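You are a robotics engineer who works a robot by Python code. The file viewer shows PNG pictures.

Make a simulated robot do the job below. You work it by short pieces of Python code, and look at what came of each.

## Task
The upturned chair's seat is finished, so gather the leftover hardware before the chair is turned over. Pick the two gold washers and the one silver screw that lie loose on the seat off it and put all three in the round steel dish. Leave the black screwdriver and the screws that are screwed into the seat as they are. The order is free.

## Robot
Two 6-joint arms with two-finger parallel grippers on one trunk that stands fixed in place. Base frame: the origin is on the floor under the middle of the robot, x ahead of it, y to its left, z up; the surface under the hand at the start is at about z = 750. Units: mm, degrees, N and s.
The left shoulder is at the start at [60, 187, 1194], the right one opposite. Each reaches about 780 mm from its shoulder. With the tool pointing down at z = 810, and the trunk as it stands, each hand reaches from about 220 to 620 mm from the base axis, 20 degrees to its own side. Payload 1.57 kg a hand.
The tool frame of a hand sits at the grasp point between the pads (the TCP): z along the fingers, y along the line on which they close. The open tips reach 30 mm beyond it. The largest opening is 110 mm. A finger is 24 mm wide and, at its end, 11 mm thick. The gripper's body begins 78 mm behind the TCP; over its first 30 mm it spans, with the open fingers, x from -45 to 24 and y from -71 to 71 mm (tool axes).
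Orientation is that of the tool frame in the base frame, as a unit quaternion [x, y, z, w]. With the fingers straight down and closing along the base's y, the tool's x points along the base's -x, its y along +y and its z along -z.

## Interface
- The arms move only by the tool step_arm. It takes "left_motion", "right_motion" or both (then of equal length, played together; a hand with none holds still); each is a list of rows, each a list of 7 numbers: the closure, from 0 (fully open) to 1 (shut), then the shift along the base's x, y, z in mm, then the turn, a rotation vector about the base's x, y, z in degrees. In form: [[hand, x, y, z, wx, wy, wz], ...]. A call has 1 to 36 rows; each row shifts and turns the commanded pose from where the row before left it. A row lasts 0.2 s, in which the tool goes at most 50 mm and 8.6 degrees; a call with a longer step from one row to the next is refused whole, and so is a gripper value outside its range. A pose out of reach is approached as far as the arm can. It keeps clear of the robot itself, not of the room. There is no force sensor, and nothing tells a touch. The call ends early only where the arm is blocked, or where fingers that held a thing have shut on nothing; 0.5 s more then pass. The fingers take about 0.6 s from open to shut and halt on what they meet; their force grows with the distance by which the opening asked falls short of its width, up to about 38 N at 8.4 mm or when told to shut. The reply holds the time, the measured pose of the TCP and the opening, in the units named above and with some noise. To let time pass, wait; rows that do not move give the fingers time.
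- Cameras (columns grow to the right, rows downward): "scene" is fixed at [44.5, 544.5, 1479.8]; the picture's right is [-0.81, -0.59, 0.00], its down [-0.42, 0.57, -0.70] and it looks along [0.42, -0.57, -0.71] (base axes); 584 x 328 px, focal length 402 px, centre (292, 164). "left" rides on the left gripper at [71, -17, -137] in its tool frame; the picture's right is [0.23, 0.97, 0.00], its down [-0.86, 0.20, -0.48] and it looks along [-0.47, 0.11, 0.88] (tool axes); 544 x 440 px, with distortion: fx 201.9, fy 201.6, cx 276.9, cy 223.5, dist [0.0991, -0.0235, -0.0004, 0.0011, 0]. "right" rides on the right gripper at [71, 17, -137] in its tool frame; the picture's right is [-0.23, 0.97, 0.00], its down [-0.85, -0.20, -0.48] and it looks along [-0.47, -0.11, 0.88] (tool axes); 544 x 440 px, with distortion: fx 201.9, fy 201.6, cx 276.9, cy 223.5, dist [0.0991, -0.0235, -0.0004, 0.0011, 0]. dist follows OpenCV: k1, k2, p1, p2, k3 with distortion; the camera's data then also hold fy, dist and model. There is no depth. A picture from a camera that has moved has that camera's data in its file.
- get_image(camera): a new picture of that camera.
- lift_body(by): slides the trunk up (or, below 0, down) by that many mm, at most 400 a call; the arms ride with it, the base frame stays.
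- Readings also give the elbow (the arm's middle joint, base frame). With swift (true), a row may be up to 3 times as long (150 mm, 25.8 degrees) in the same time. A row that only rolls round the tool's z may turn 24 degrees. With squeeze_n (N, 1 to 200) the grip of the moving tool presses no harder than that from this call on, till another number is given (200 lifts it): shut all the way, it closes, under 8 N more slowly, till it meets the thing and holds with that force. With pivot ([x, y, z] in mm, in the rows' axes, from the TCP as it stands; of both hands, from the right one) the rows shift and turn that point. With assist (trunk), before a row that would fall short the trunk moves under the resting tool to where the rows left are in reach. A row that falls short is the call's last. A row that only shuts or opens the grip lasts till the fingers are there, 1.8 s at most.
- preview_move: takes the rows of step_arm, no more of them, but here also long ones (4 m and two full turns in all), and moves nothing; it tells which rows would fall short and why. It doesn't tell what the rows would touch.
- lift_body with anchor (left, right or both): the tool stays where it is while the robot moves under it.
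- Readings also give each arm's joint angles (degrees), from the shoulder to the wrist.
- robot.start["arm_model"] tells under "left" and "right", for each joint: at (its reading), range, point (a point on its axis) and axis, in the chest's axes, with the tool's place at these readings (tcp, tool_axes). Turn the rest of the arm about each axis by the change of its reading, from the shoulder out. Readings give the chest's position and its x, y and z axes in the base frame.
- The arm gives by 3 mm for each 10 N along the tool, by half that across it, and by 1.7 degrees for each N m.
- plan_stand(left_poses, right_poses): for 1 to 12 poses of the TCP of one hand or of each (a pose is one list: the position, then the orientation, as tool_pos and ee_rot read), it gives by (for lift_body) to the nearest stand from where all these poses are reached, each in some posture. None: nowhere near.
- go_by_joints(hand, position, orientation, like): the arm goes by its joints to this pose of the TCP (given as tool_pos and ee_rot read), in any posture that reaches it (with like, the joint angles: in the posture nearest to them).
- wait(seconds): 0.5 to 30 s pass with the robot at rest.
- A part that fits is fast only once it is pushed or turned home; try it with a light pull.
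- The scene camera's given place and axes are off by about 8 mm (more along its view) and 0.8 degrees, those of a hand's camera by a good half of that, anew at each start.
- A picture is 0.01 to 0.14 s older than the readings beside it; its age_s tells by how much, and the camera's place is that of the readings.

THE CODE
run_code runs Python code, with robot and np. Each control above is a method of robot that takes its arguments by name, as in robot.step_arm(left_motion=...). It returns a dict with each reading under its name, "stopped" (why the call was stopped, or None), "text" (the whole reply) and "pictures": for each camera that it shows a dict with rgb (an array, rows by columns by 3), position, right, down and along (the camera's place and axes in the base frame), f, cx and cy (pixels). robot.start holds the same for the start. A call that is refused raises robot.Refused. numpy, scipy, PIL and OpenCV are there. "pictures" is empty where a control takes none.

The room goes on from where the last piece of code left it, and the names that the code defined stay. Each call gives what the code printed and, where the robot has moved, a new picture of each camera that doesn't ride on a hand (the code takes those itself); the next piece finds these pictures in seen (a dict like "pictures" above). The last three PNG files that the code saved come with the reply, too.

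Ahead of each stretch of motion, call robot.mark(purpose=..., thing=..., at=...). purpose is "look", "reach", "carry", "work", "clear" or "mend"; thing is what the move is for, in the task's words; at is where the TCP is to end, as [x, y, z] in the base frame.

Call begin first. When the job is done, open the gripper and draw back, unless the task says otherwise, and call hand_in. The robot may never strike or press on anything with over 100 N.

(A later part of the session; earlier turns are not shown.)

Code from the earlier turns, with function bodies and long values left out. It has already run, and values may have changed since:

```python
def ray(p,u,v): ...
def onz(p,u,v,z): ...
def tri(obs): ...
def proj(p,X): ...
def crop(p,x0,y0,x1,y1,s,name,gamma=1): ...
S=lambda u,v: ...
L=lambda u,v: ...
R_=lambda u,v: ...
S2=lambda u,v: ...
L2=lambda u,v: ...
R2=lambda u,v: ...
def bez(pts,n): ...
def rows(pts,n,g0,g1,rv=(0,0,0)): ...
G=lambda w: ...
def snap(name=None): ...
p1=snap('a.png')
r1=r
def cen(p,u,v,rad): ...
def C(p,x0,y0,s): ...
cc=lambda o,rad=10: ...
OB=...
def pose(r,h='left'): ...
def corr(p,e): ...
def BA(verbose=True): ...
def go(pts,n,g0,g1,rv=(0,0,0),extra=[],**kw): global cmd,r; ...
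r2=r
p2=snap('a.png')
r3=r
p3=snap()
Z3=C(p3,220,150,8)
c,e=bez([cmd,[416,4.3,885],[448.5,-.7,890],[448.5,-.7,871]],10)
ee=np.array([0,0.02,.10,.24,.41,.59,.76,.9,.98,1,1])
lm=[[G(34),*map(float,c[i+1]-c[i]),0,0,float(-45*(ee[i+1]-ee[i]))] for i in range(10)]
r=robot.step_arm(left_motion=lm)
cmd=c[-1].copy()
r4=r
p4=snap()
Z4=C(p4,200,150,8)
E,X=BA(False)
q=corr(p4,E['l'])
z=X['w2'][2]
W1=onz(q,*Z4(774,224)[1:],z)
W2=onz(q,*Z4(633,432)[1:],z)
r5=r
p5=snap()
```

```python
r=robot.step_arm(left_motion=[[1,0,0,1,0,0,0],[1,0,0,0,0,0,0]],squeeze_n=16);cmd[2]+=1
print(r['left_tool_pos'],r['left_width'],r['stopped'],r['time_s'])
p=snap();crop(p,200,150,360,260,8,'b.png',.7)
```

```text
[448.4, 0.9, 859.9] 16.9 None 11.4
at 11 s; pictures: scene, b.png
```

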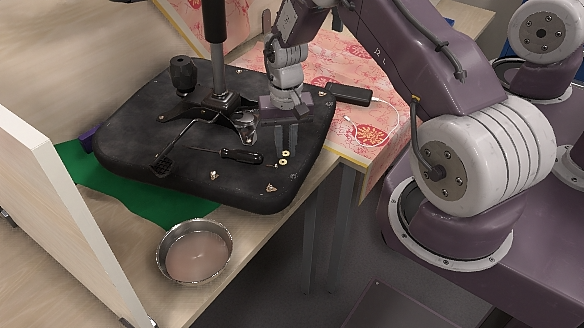

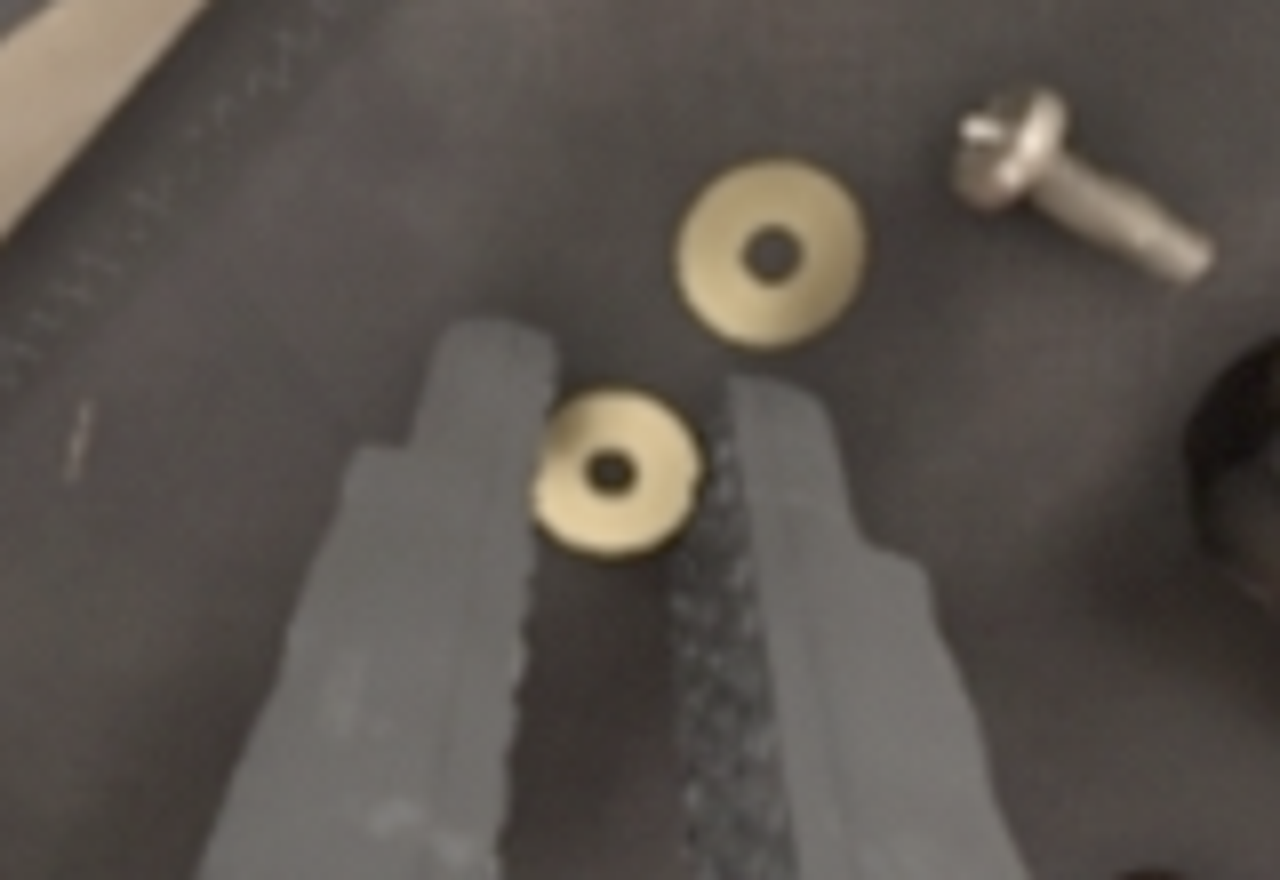

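```python
robot.mark(purpose='carry',thing='gold washer to the steel dish',at=[470,290,800])
def arc(pts,n,g0,g1,yaw,t0=.12,t1=.88,**kw):
    global cmd,r
    c,e=bez([cmd]+list(pts),n)
    s=np.clip((np.linspace(0,1,n+1)-t0)/(t1-t0),0,1);s=s*s*(3-2*s)
    lm=[[float(g0+(g1-g0)*s[i+1]),*map(float,c[i+1]-c[i]),0,0,float(yaw*(s[i+1]-s[i]))] for i in range(n)]
    r=robot.step_arm(left_motion=lm,**kw);cmd=c[-1].copy()
    print('cmd',cmd,'meas',r['left_tool_pos'],r['left_ee_rot'],r['left_width'],r['stopped'],r['time_s'])
arc([[449,0,970],[440,150,900],[470,290,950],[470,290,835]],17,1,1,45)
r6=r;p6=snap('a.png');p6['cam']='l';crop(p6,200,130,360,260,8,'b.png',.9)
```

```text
cmd [470. 290. 835.] meas [468.8, 290.7, 836.0] [0.003, 1.0, 0.0, -0.003] 16.8 None 16.0
at 16 s; pictures: scene, a.png, b.png
```

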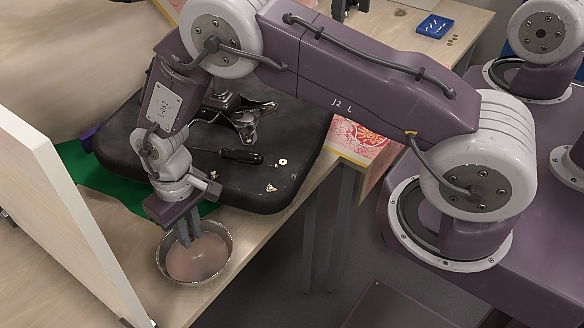

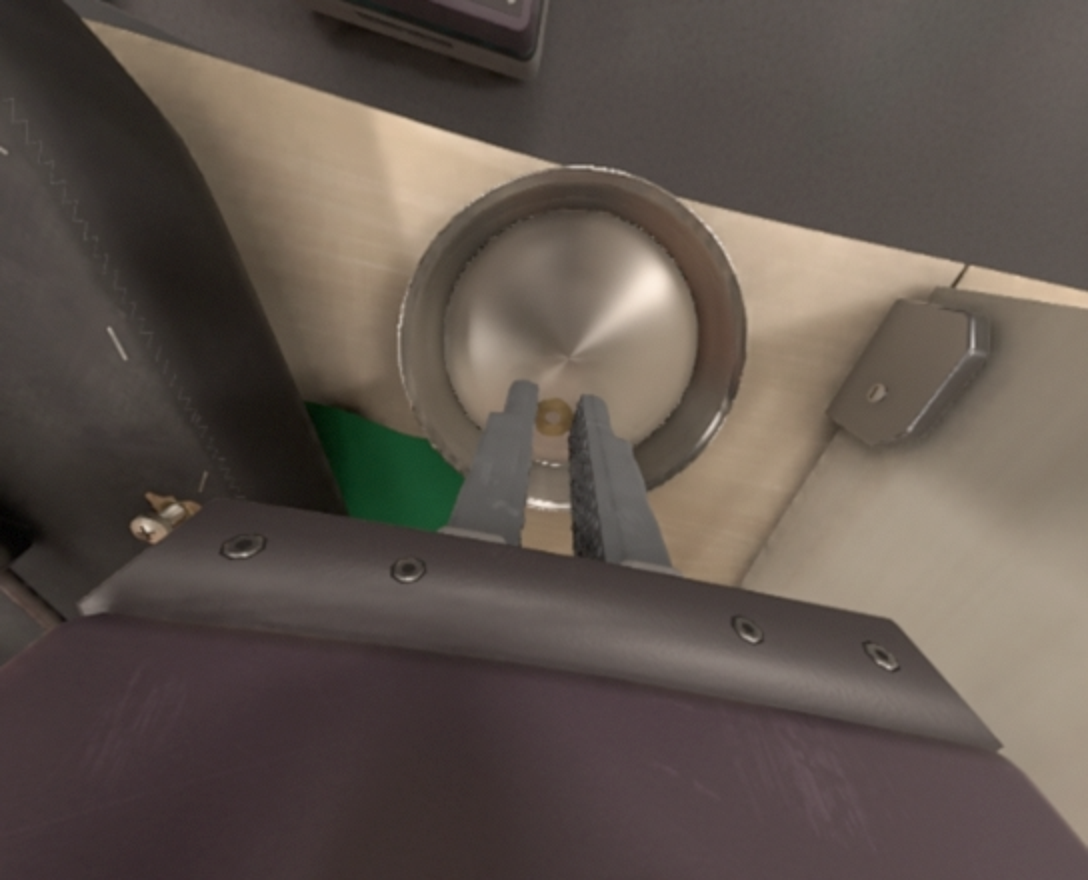

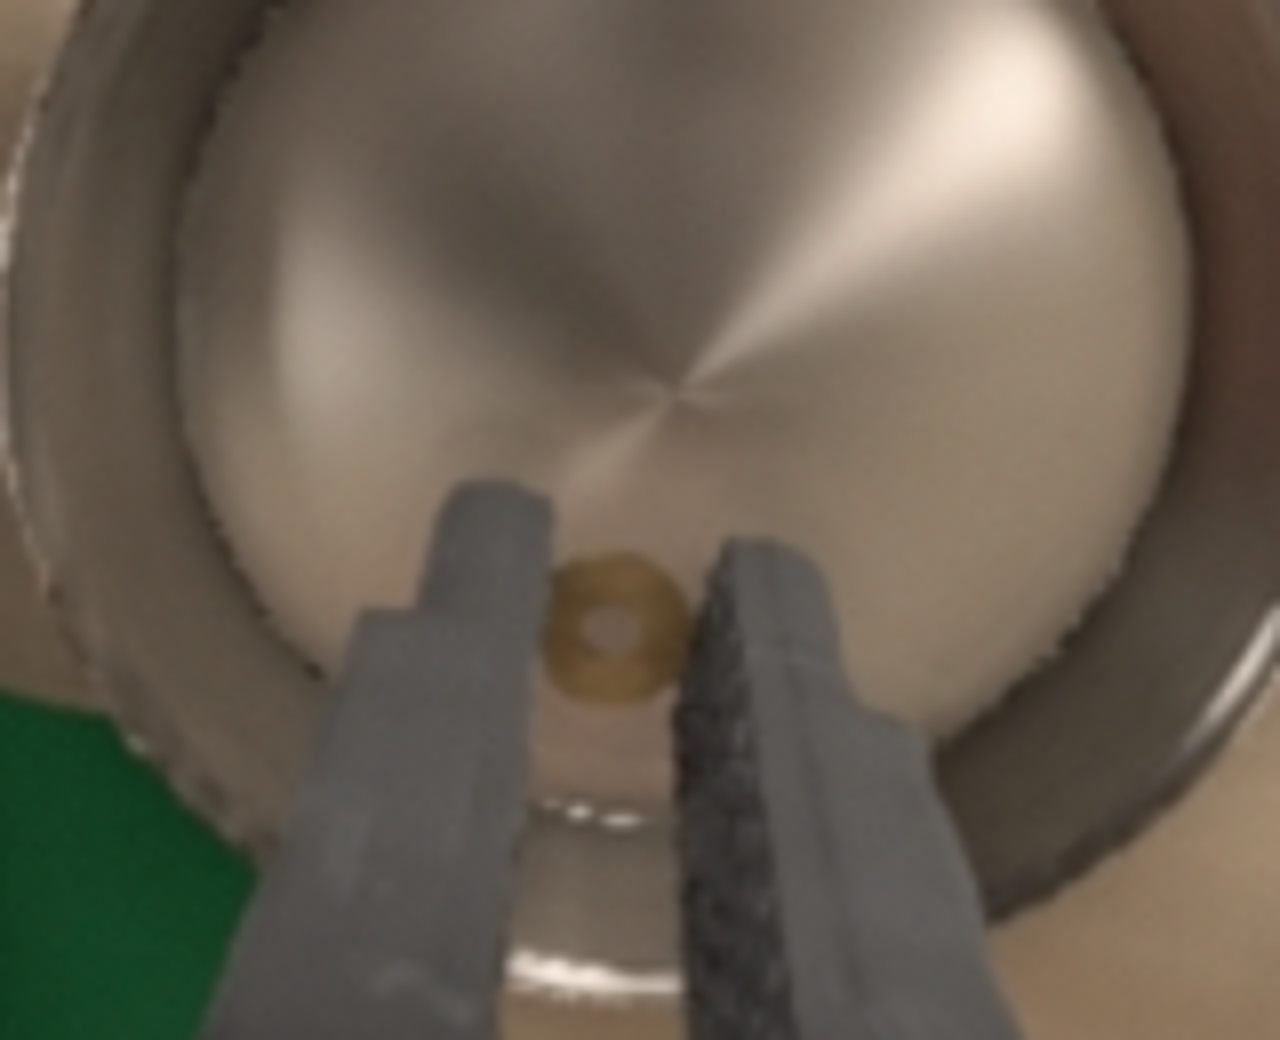

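```python
OB['dish'].append(C(p6,200,130,8)(674,395));E,X=BA(False)
zd=X['dish'][2]+30+2.5
robot.mark(purpose='carry',thing='gold washer to the steel dish',at=[478,292,float(zd)])
go([[478,292,zd]],5,1,1)
robot.mark(purpose='clear',thing='gold washer in the steel dish',at=[478,292,float(zd)])
r=robot.step_arm(left_motion=[[G(34),0,0,0,0,0,0]]);print(r['left_width'],r['left_tool_pos'])
p=snap('a.png')
pr=robot.get_image(camera='right')['pictures']['right'];crop(pr,400,50,544,190,8,'c.png',.7)
```

```text
[[ 0.57 -1.62  8.23 -0.04 -0.36 -0.08]
 [ 3.35  1.01 -3.89  0.28 -0.24  0.44]
 [-2.61 -2.54 -1.22 -0.1   0.96 -0.16]] [11.29  0.5  29.94] rms 0.9544569667201598
w1 [413.91   5.84 832.85] [0.51 0.43 1.71]
w2 [448.46   0.28 832.01] [0.46 0.39 1.69]
f1 [409.95 105.1  833.17] [0.69 0.73 1.98]
f2 [ 508.87 -251.46  832.32] [1.54 1.92 2.95]
dish [454.34 294.15 764.41] [0.79 0.74 2.13]
pA [541.57  21.   836.54] [1.09 0.81 2.08]
tn [ 633.55 -232.37  830.07] [3.14 1.86 4.5 ]
head [438.52  48.69 836.54] [0.99 0.89 2.33]
tip [458.66  60.06 833.2 ] [0.92 0.56 2.28]
cmd [478.   292.   796.91] meas [477.1, 292.5, 797.6] [0.003, 1.0, 0.0, -0.003] 16.8 None 17.5
33.7 [475.5, 292.8, 796.8]
at 18 s; pictures: scene, a.png, c.png
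```

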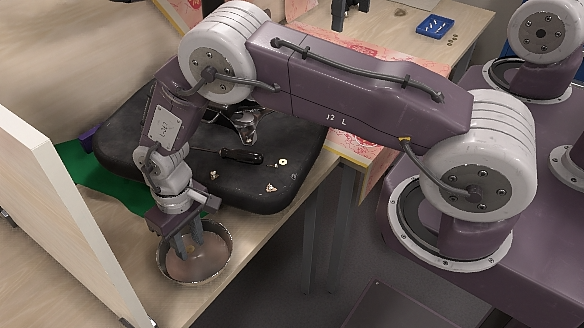

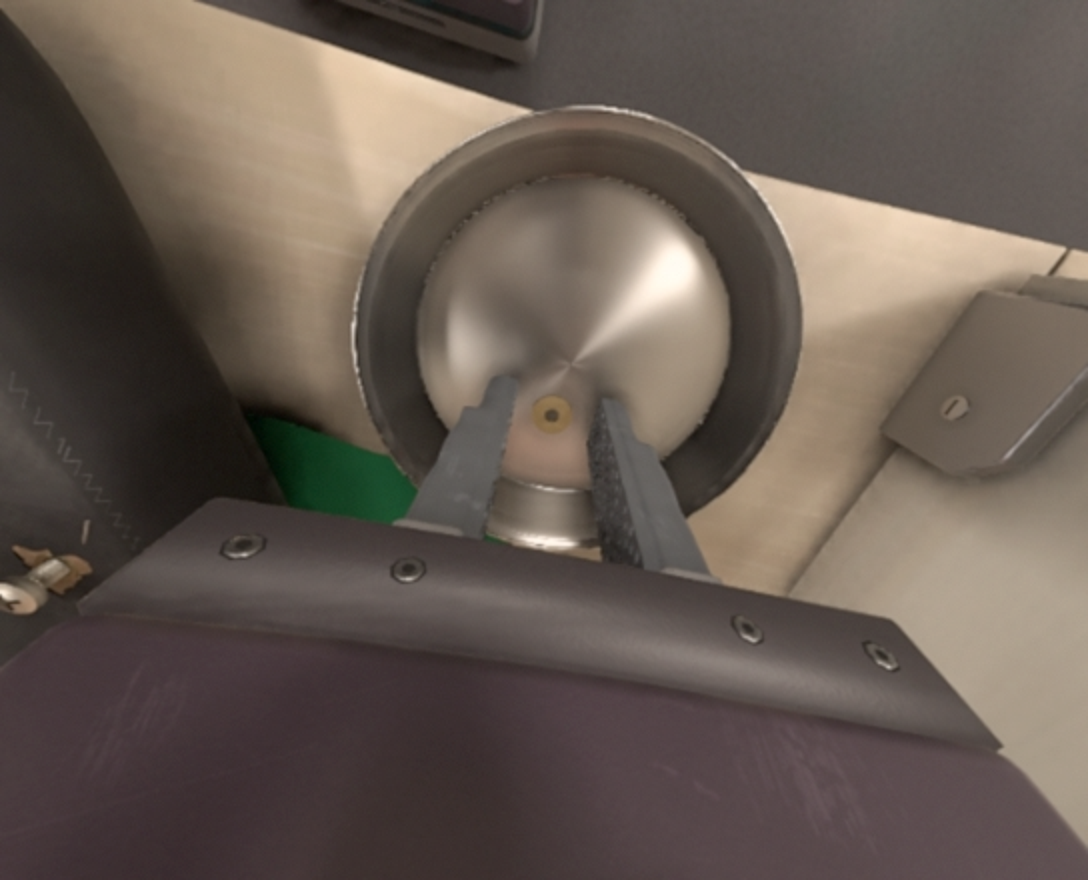

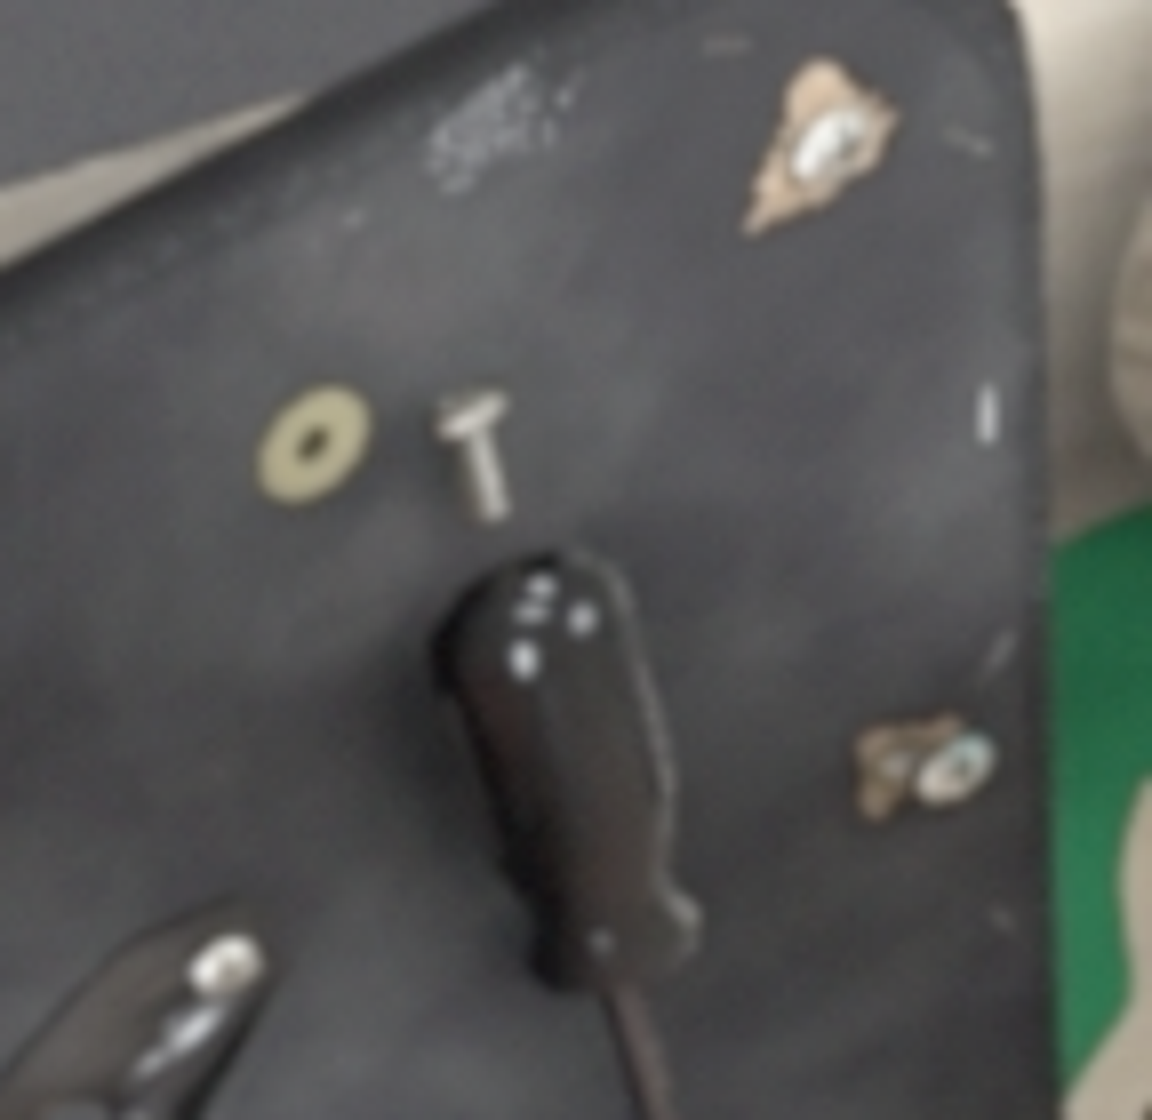

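```python
pts=[[478,292,985],[440,170,900],[435.5,25,965],[435.5,25,871]]
c,_=bez([cmd]+pts,17);print(c)
assert all(p[2]>895 for p in c if 50<p[1]<215)
robot.mark(purpose='reach',thing='second gold washer',at=[435.5,25.5,860])
arc(pts,17,G(34),G(34),55,t0=.2)
p7=snap();p7=snap();p7['cam']='l';crop(p7,200,150,360,260,8,'b.png',.7);r7=r
```

```text
[[478.   292.   796.91]
 [478.   291.98 800.2 ]
 [477.93 291.76 809.94]
 [477.62 290.73 825.77]
 [476.71 287.62 846.98]
 [474.58 279.9  871.99]
 [470.4  263.51 896.91]
 [464.25 236.73 915.2 ]
 [457.6  203.85 924.92]
 [451.47 169.02 928.93]
 [446.23 134.43 929.52]
 [442.01 101.56 927.51]
 [438.86  71.89 922.54]
 [436.81  47.48 913.16]
 [435.82  31.98 898.64]
 [435.54  26.22 883.95]
 [435.5   25.07 874.28]
 [435.5   25.   871.  ]]
cmd [435.5  25.  871. ] meas [433.3, 25.4, 872.2] [-0.461, 0.887, 0.001, -0.001] 33.7 None 22.5
at 23 s; pictures: scene, b.png
```

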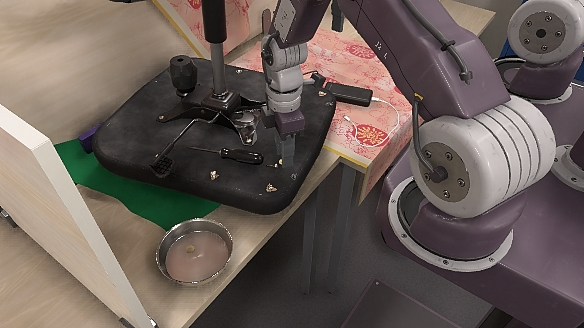

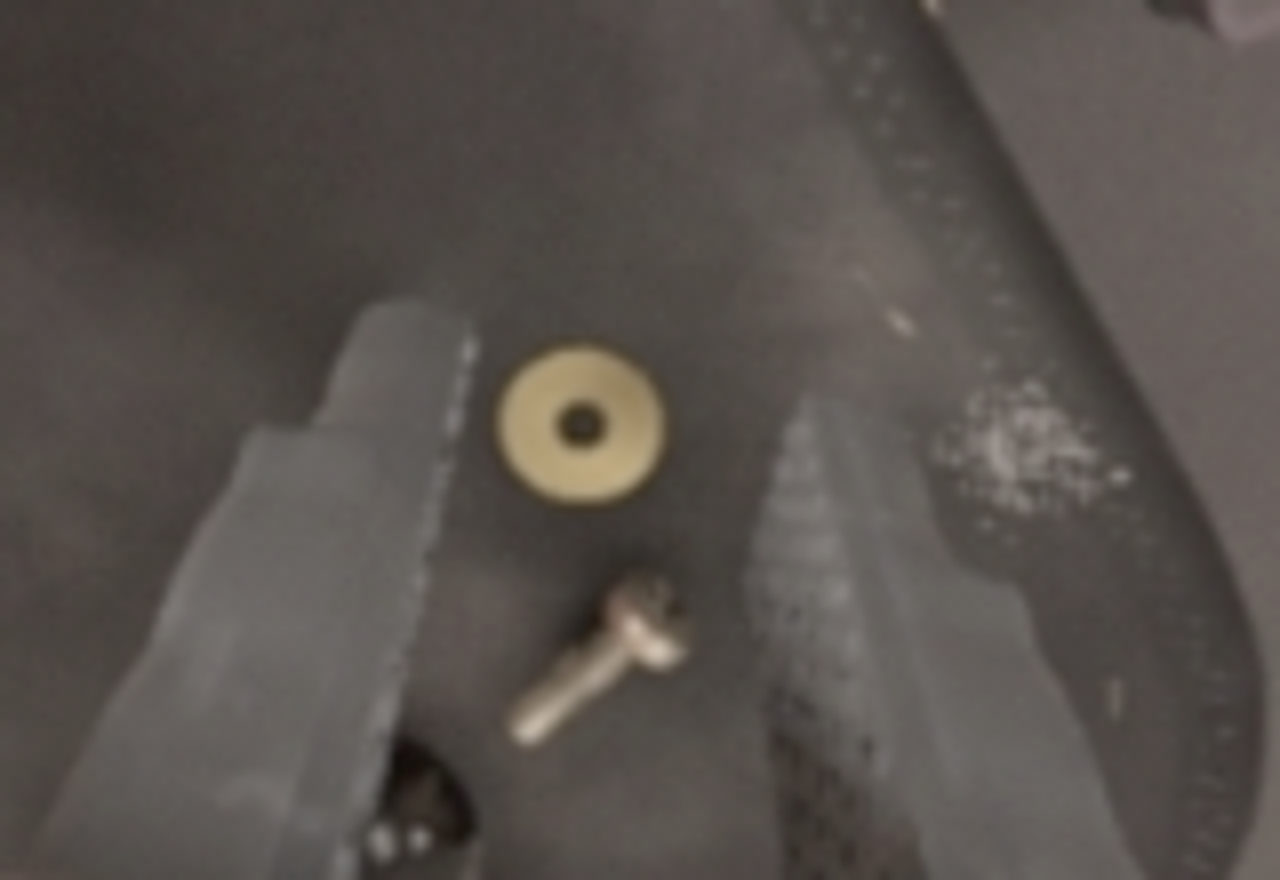

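```python
p7=snap();p7['cam']='l';Z7=C(p7,200,150,8);q=corr(p7,E['l'])
uv=cc(Z7(581,424),13)[1:];W1=onz(q,*uv,832);print(uv,Z7(581,424)[1:],W1)
print('head',tri([(q,*Z7(648,622)[1:]),(corr(p4,E['l']),*Z4(1000,122)[1:])]),'tip',tri([(q,*Z7(517,738)[1:]),(corr(p4,E['l']),*Z4(1172,241)[1:])]))
print('sd',[onz(q,*Z7(u,v)[1:],843) for u,v in [(410,738),(450,770),(473,820)]])
def gold(p,u,v,rad=8):
    a=p['rgb'][int(v)-rad:int(v)+rad+1,int(u)-rad:int(u)+rad+1].astype(float);return ((a[...,0]-a[...,2])>30).mean()
print(gold(p7,*uv))
assert gold(p7,*uv)>.5 and np.linalg.norm(W1[:2]-[435.5,25])<4
go([[W1[0]+1,W1[1]-.3,857.8]],4,G(34),G(34))
p=snap();crop(p,200,150,360,260,8,'a.png',.7);print(gold(p,276,207))
assert gold(p,276,207)>.5
r=robot.step_arm(left_motion=[[1,0,0,0,0,0,0]],squeeze_n=16)
print(r['left_tool_pos'],r['left_width'],r['stopped'],r['time_s'])
p=snap();crop(p,200,150,360,260,8,'b.png',.7)
```

```text
(np.float64(272.03550142223395), np.float64(202.82576384849014)) (272.125, 202.5) [439.73  24.95 832.  ]
head (array([440.27,  50.78, 831.85]), [1.7, 1.7]) tip (array([461.84,  60.97, 830.36]), [1.8, 1.8])
sd [array([471.18,  49.62, 843.  ]), array([468.76,  55.47, 843.  ]), array([469.24,  63.11, 843.  ])]
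0.8754325259515571
Traceback (most recent call last):
  File "code20", line 9, in <module>
    assert gold(p7,*uv)>.5 and np.linalg.norm(W1[:2]-[435.5,25])<4
           ^^^^^^^^^^^^^^^^^^^^^^^^^^^^^^^^^^^^^^^^^^^^^^^^^^^^^^^
AssertionError
at 23 s; pictures: none, as the robot has not moved
```

```python
T,Rm,_=pose(r4);M4=np.stack([p4['right'],p4['down'],p4['along']],1)
Rtc=Rm.T@M4;ttc=np.mean([pose(rr)[1].T@(pp['position']-pose(rr)[0]) for rr,pp in [(r1,p1),(r2,p2),(r3,p3),(r5,p5),(r6,p6)]],0)
def tcp(p):
    Rm=np.stack([p['right'],p['down'],p['along']],1)@Rtc.T;return p['position']-Rm@ttc,Rm
T,Rm=tcp(p7);print(ttc,T,W1-T,Rm.T@(W1-T))
d=(W1-T)[:2]*.8
go([[cmd[0]+d[0],cmd[1]+d[1]-.7,857.8]],4,G(34),G(34))
p=snap();crop(p,200,150,360,260,8,'a.png',.7);print(gold(p,276,207))
assert gold(p,276,207)>.5 and r['left_tool_pos'][2]<861.2
r=robot.step_arm(left_motion=[[1,0,0,0,0,0,0]],squeeze_n=16)
print(r['left_tool_pos'],r['left_width'],r['stopped'],r['time_s'])
p=snap();crop(p,200,150,360,260,8,'b.png',.7)
```

```text
[  70.9   -16.1  -136.35] [435.9   25.9  871.76] [  3.83  -0.95 -39.76] [-1.37 -3.71 39.76]
cmd [438.57  23.54 857.8 ] meas [437.3, 24.5, 859.9] [-0.461, 0.887, 0.001, -0.001] 33.3 None 23.6
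0.8754325259515571
[437.5, 24.2, 858.5] 16.5 None 25.2
at 25 s; pictures: scene, a.png, b.png
```

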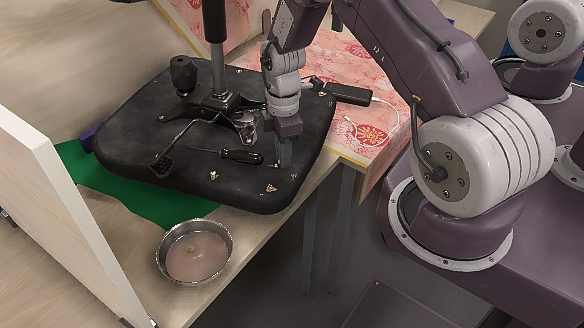

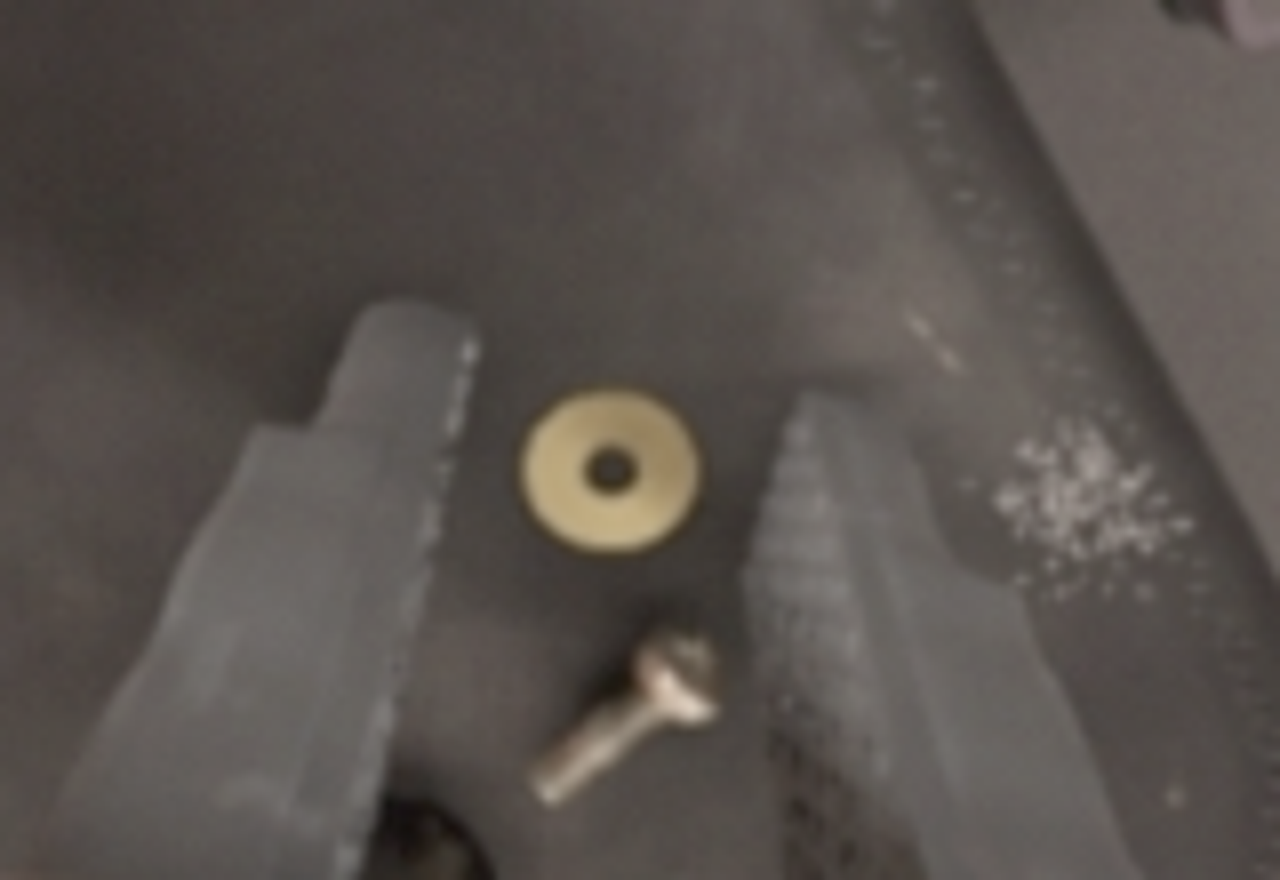

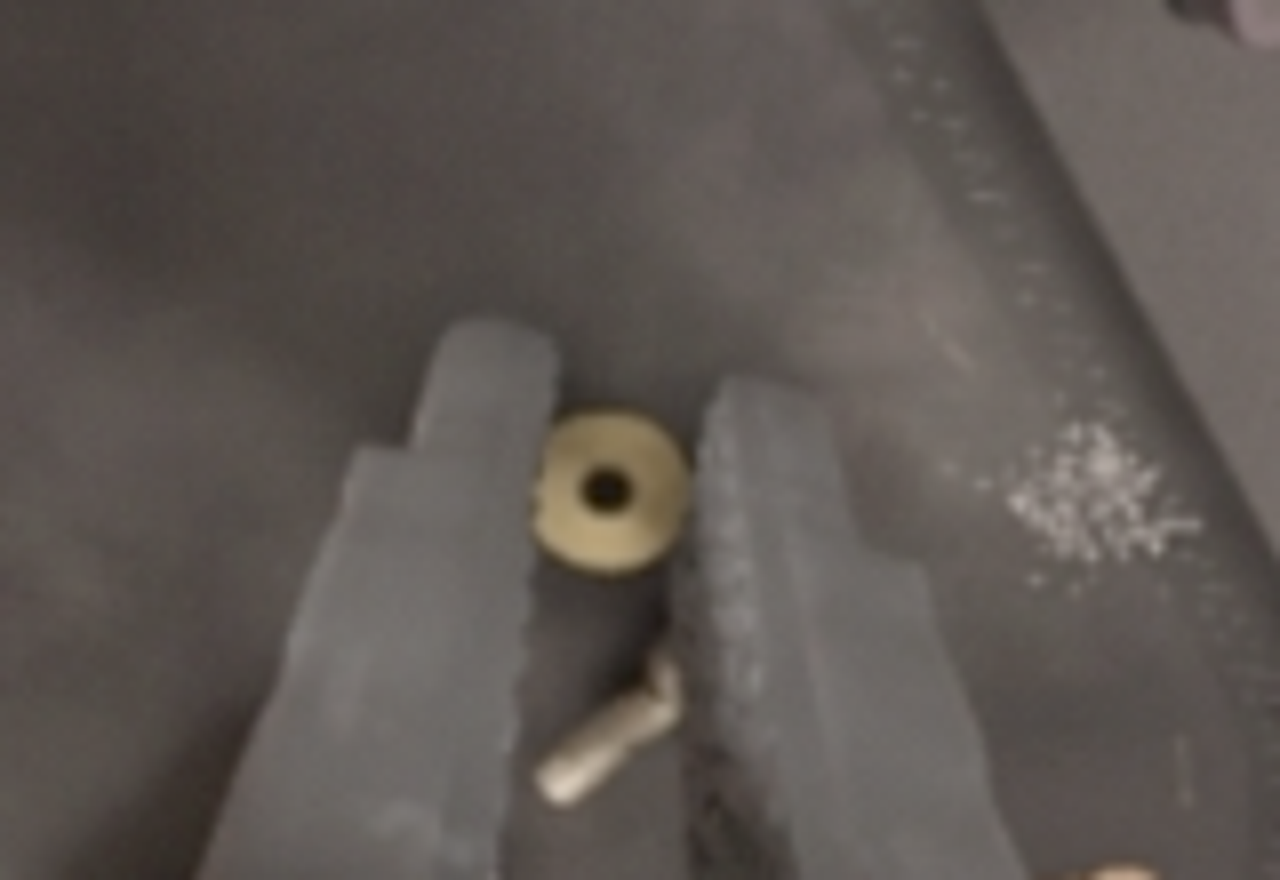

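```python
pts=[[cmd[0],cmd[1],975],[435,160,900],[445,276,985],[445,276,796.5]]
c,_=bez([cmd]+pts,19)
assert all(p[2]>893 for p in c if 50<p[1]<215),c
robot.mark(purpose='carry',thing='second gold washer to the steel dish',at=[445,276,796.5])
arc(pts,19,1,1,-28,t1=.8)
p=snap('a.png')
assert r['left_width']>12 and not r['stopped']
robot.mark(purpose='clear',thing='second gold washer in the steel dish',at=[445,276,796.5])
r=robot.step_arm(left_motion=[[G(32),0,0,0,0,0,0]]);print(r['left_width'],r['left_tool_pos'])
p=snap('b.png')
pr=robot.get_image(camera='right')['pictures']['right'];crop(pr,400,50,544,190,8,'c.png',.7)
```

```text
cmd [445.  276.  796.5] meas [442.5, 276.8, 797.6] [-0.233, 0.972, 0.001, 0.0] 16.5 None 29.9
31.8 [442.6, 276.3, 797.9]
at 31 s; pictures: scene, a.png, b.png, c.png
```

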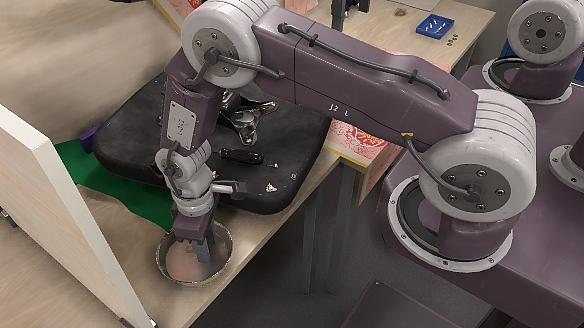

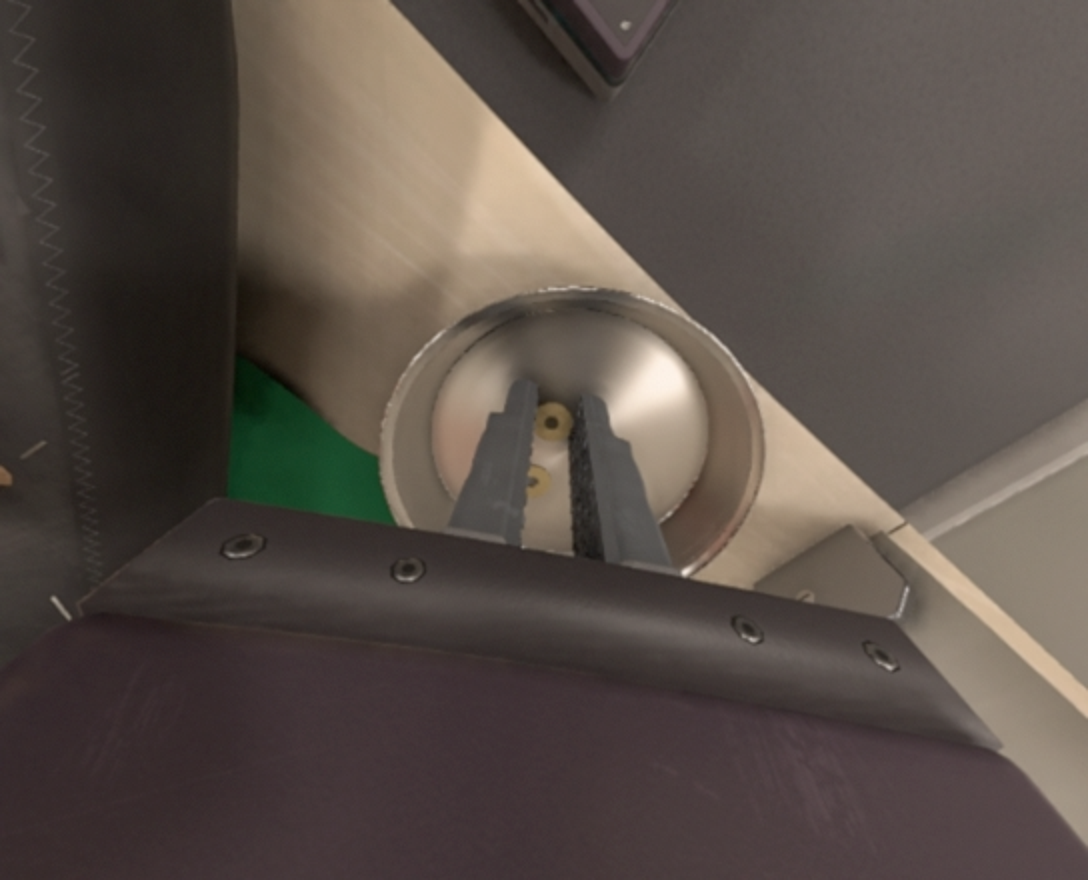

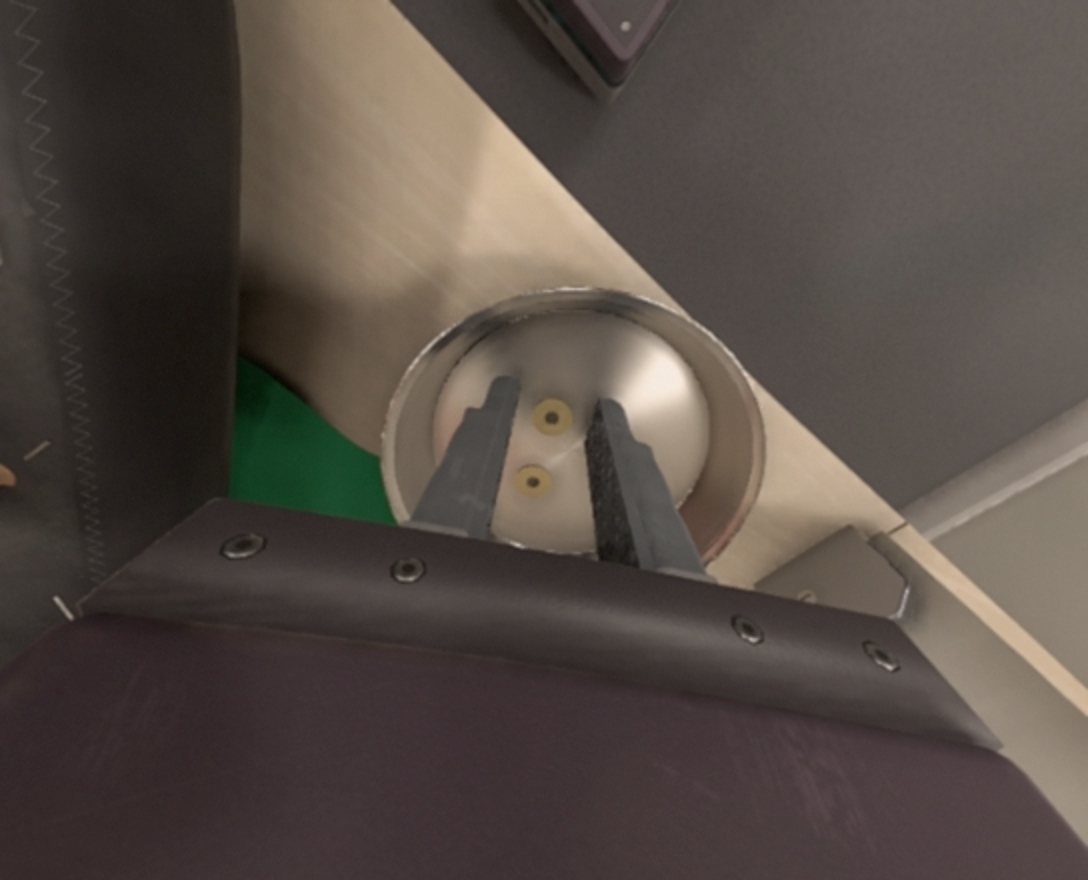

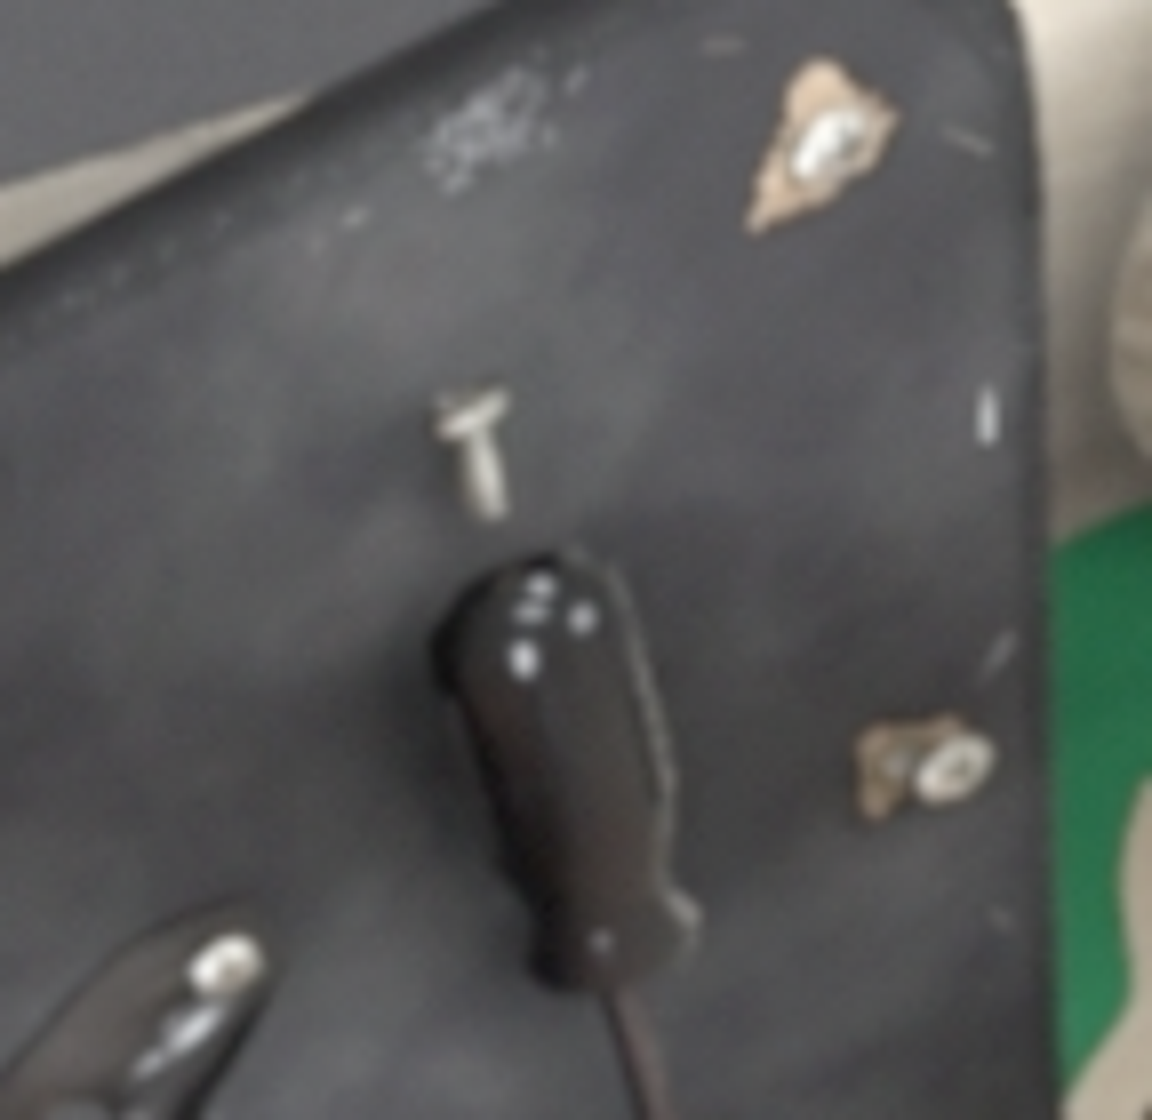

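```python
pts=[[445,276,985],[425,170,900],[442,49.5,970],[442.5,49.5,880]]
c,_=bez([cmd]+pts,16)
assert all(p[2]>895 for p in c if 58<p[1]<215),c
robot.mark(purpose='reach',thing='loose silver screw',at=[443,50,861])
arc(pts,16,G(32),G(32),0)
p8=snap();p8=snap();p8['cam']='l';crop(p8,200,150,360,260,8,'b.png',.7);print(tcp(p8)[0])
```

```text
cmd [442.5  49.5 880. ] meas [441.7, 49.1, 879.5] [-0.233, 0.972, 0.0, -0.001] 31.8 None 34.8
[441.54  49.14 881.38]
at 35 s; pictures: scene, b.png
```

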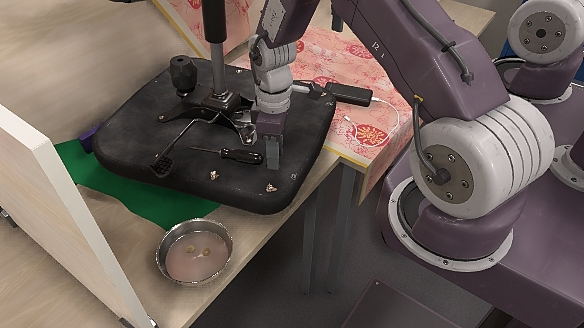

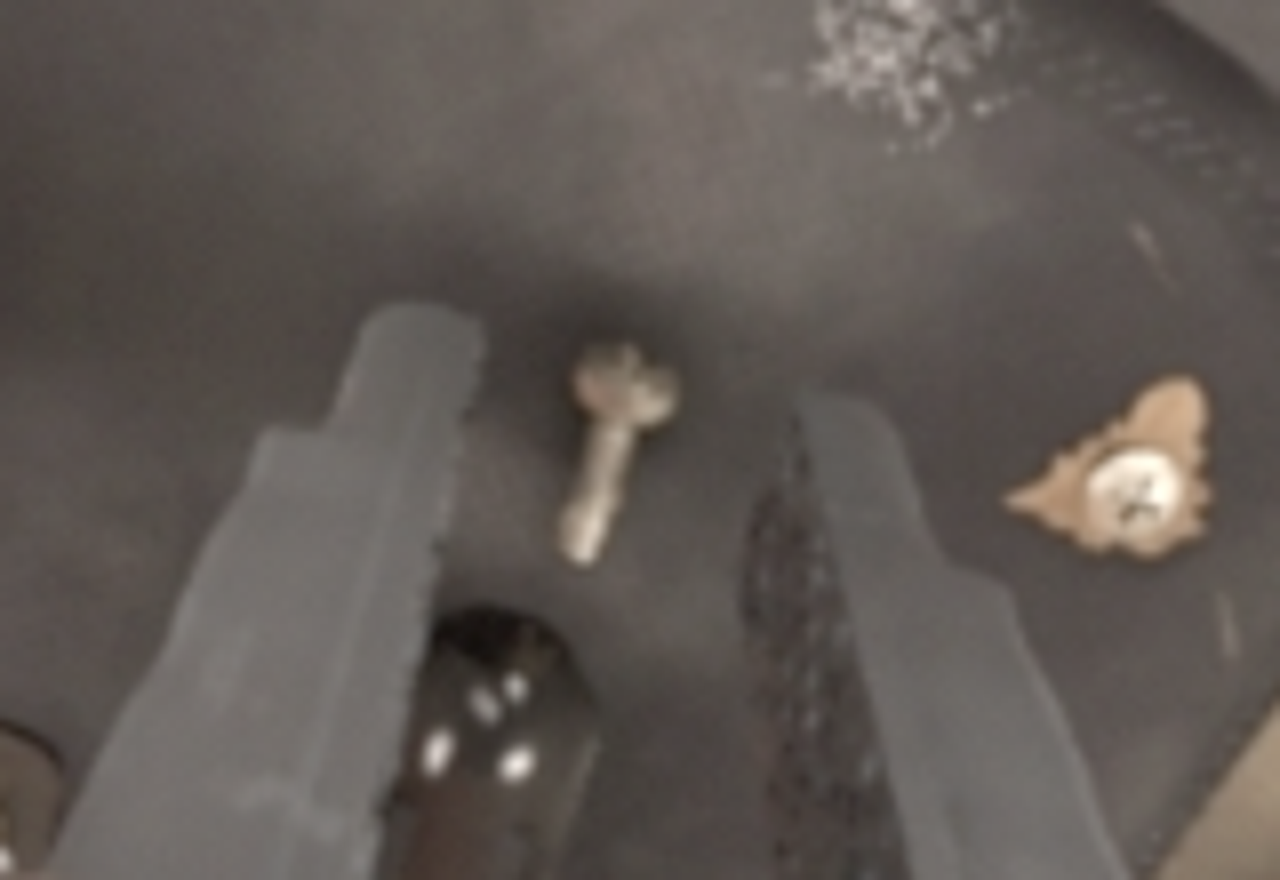

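```python
Z8=C(p8,200,150,8);q=corr(p8,E['l']);T,Rm=tcp(p8)
for n,uv,z in [('head',(627,388),836),('tip',(578,560),833),('sd',(490,607),843)]:
    x=onz(q,*Z8(*uv)[1:],z);print(n,x,Rm.T@(x-T))
p=snap();df=np.abs(p['rgb'][188:225,266:290].astype(float)-p8['rgb'][188:225,266:290]).mean();print(df)
assert df<8
go([[443,50,861]],4,G(32),G(28))
p=snap();crop(p,200,150,360,260,8,'a.png',.7)
assert np.percentile(p['rgb'][200:222,268:284,0],95)>110
r=robot.step_arm(left_motion=[[1,0,0,0,0,0,0]],squeeze_n=16)
print(r['left_tool_pos'],r['left_width'],r['stopped'],r['time_s'])
p=snap();crop(p,200,150,360,260,8,'b.png',.7)
```

```text
head [439.24  48.84 836.  ] [ 2.16  0.85 45.38]
tip [461.31  59.53 833.  ] [-22.36   0.43  48.37]
sd [468.67  52.47 843.  ] [-25.73  -9.21  38.38]
11.688063063063064
Traceback (most recent call last):
  File "code24", line 6, in <module>
    assert df<8
           ^^^^
AssertionError
at 35 s; pictures: none, as the robot has not moved
```

```python
p=snap();crop(p,200,150,360,260,8,'a.png',.7);print(tcp(p)[0])
```

```text
[441.54  49.14 881.38]
at 35 s; pictures: a.png
```

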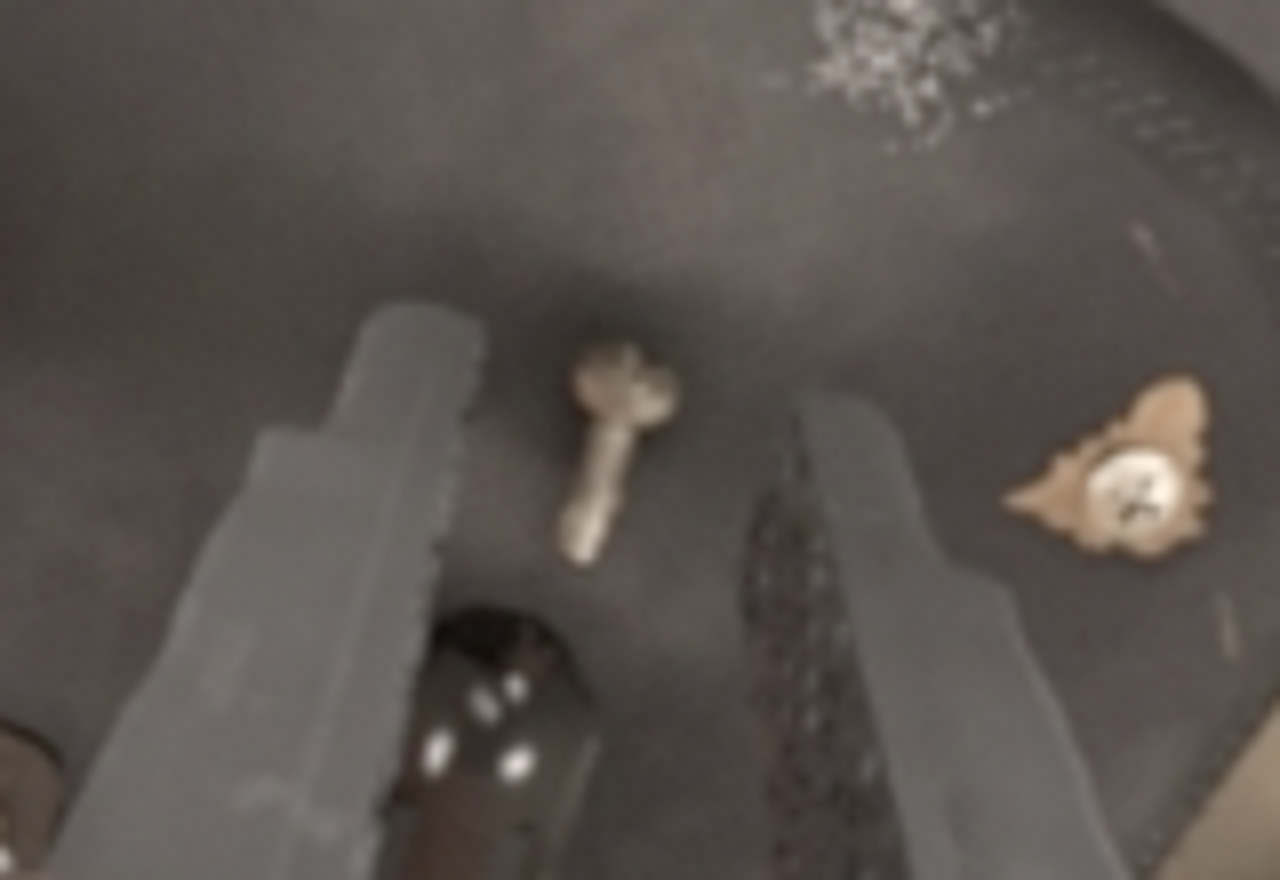

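```python
go([[443,50.5,861]],4,G(32),G(28))
p=snap();crop(p,200,150,360,260,8,'a.png',.7)
assert np.percentile(p['rgb'][200:222,268:284,0],95)>90
r=robot.step_arm(left_motion=[[1,0,0,0,0,0,0]],squeeze_n=16)
print(r['left_tool_pos'],r['left_width'],r['stopped'],r['time_s'])
p=snap();crop(p,200,150,360,260,8,'b.png',.7)
```

```text
cmd [443.   50.5 861. ] meas [442.9, 51.4, 862.2] [-0.233, 0.972, 0.001, -0.001] 28.7 None 36.1
[442.0, 51.8, 862.0] 10.6 None 37.6
at 38 s; pictures: scene, a.png, b.png
```

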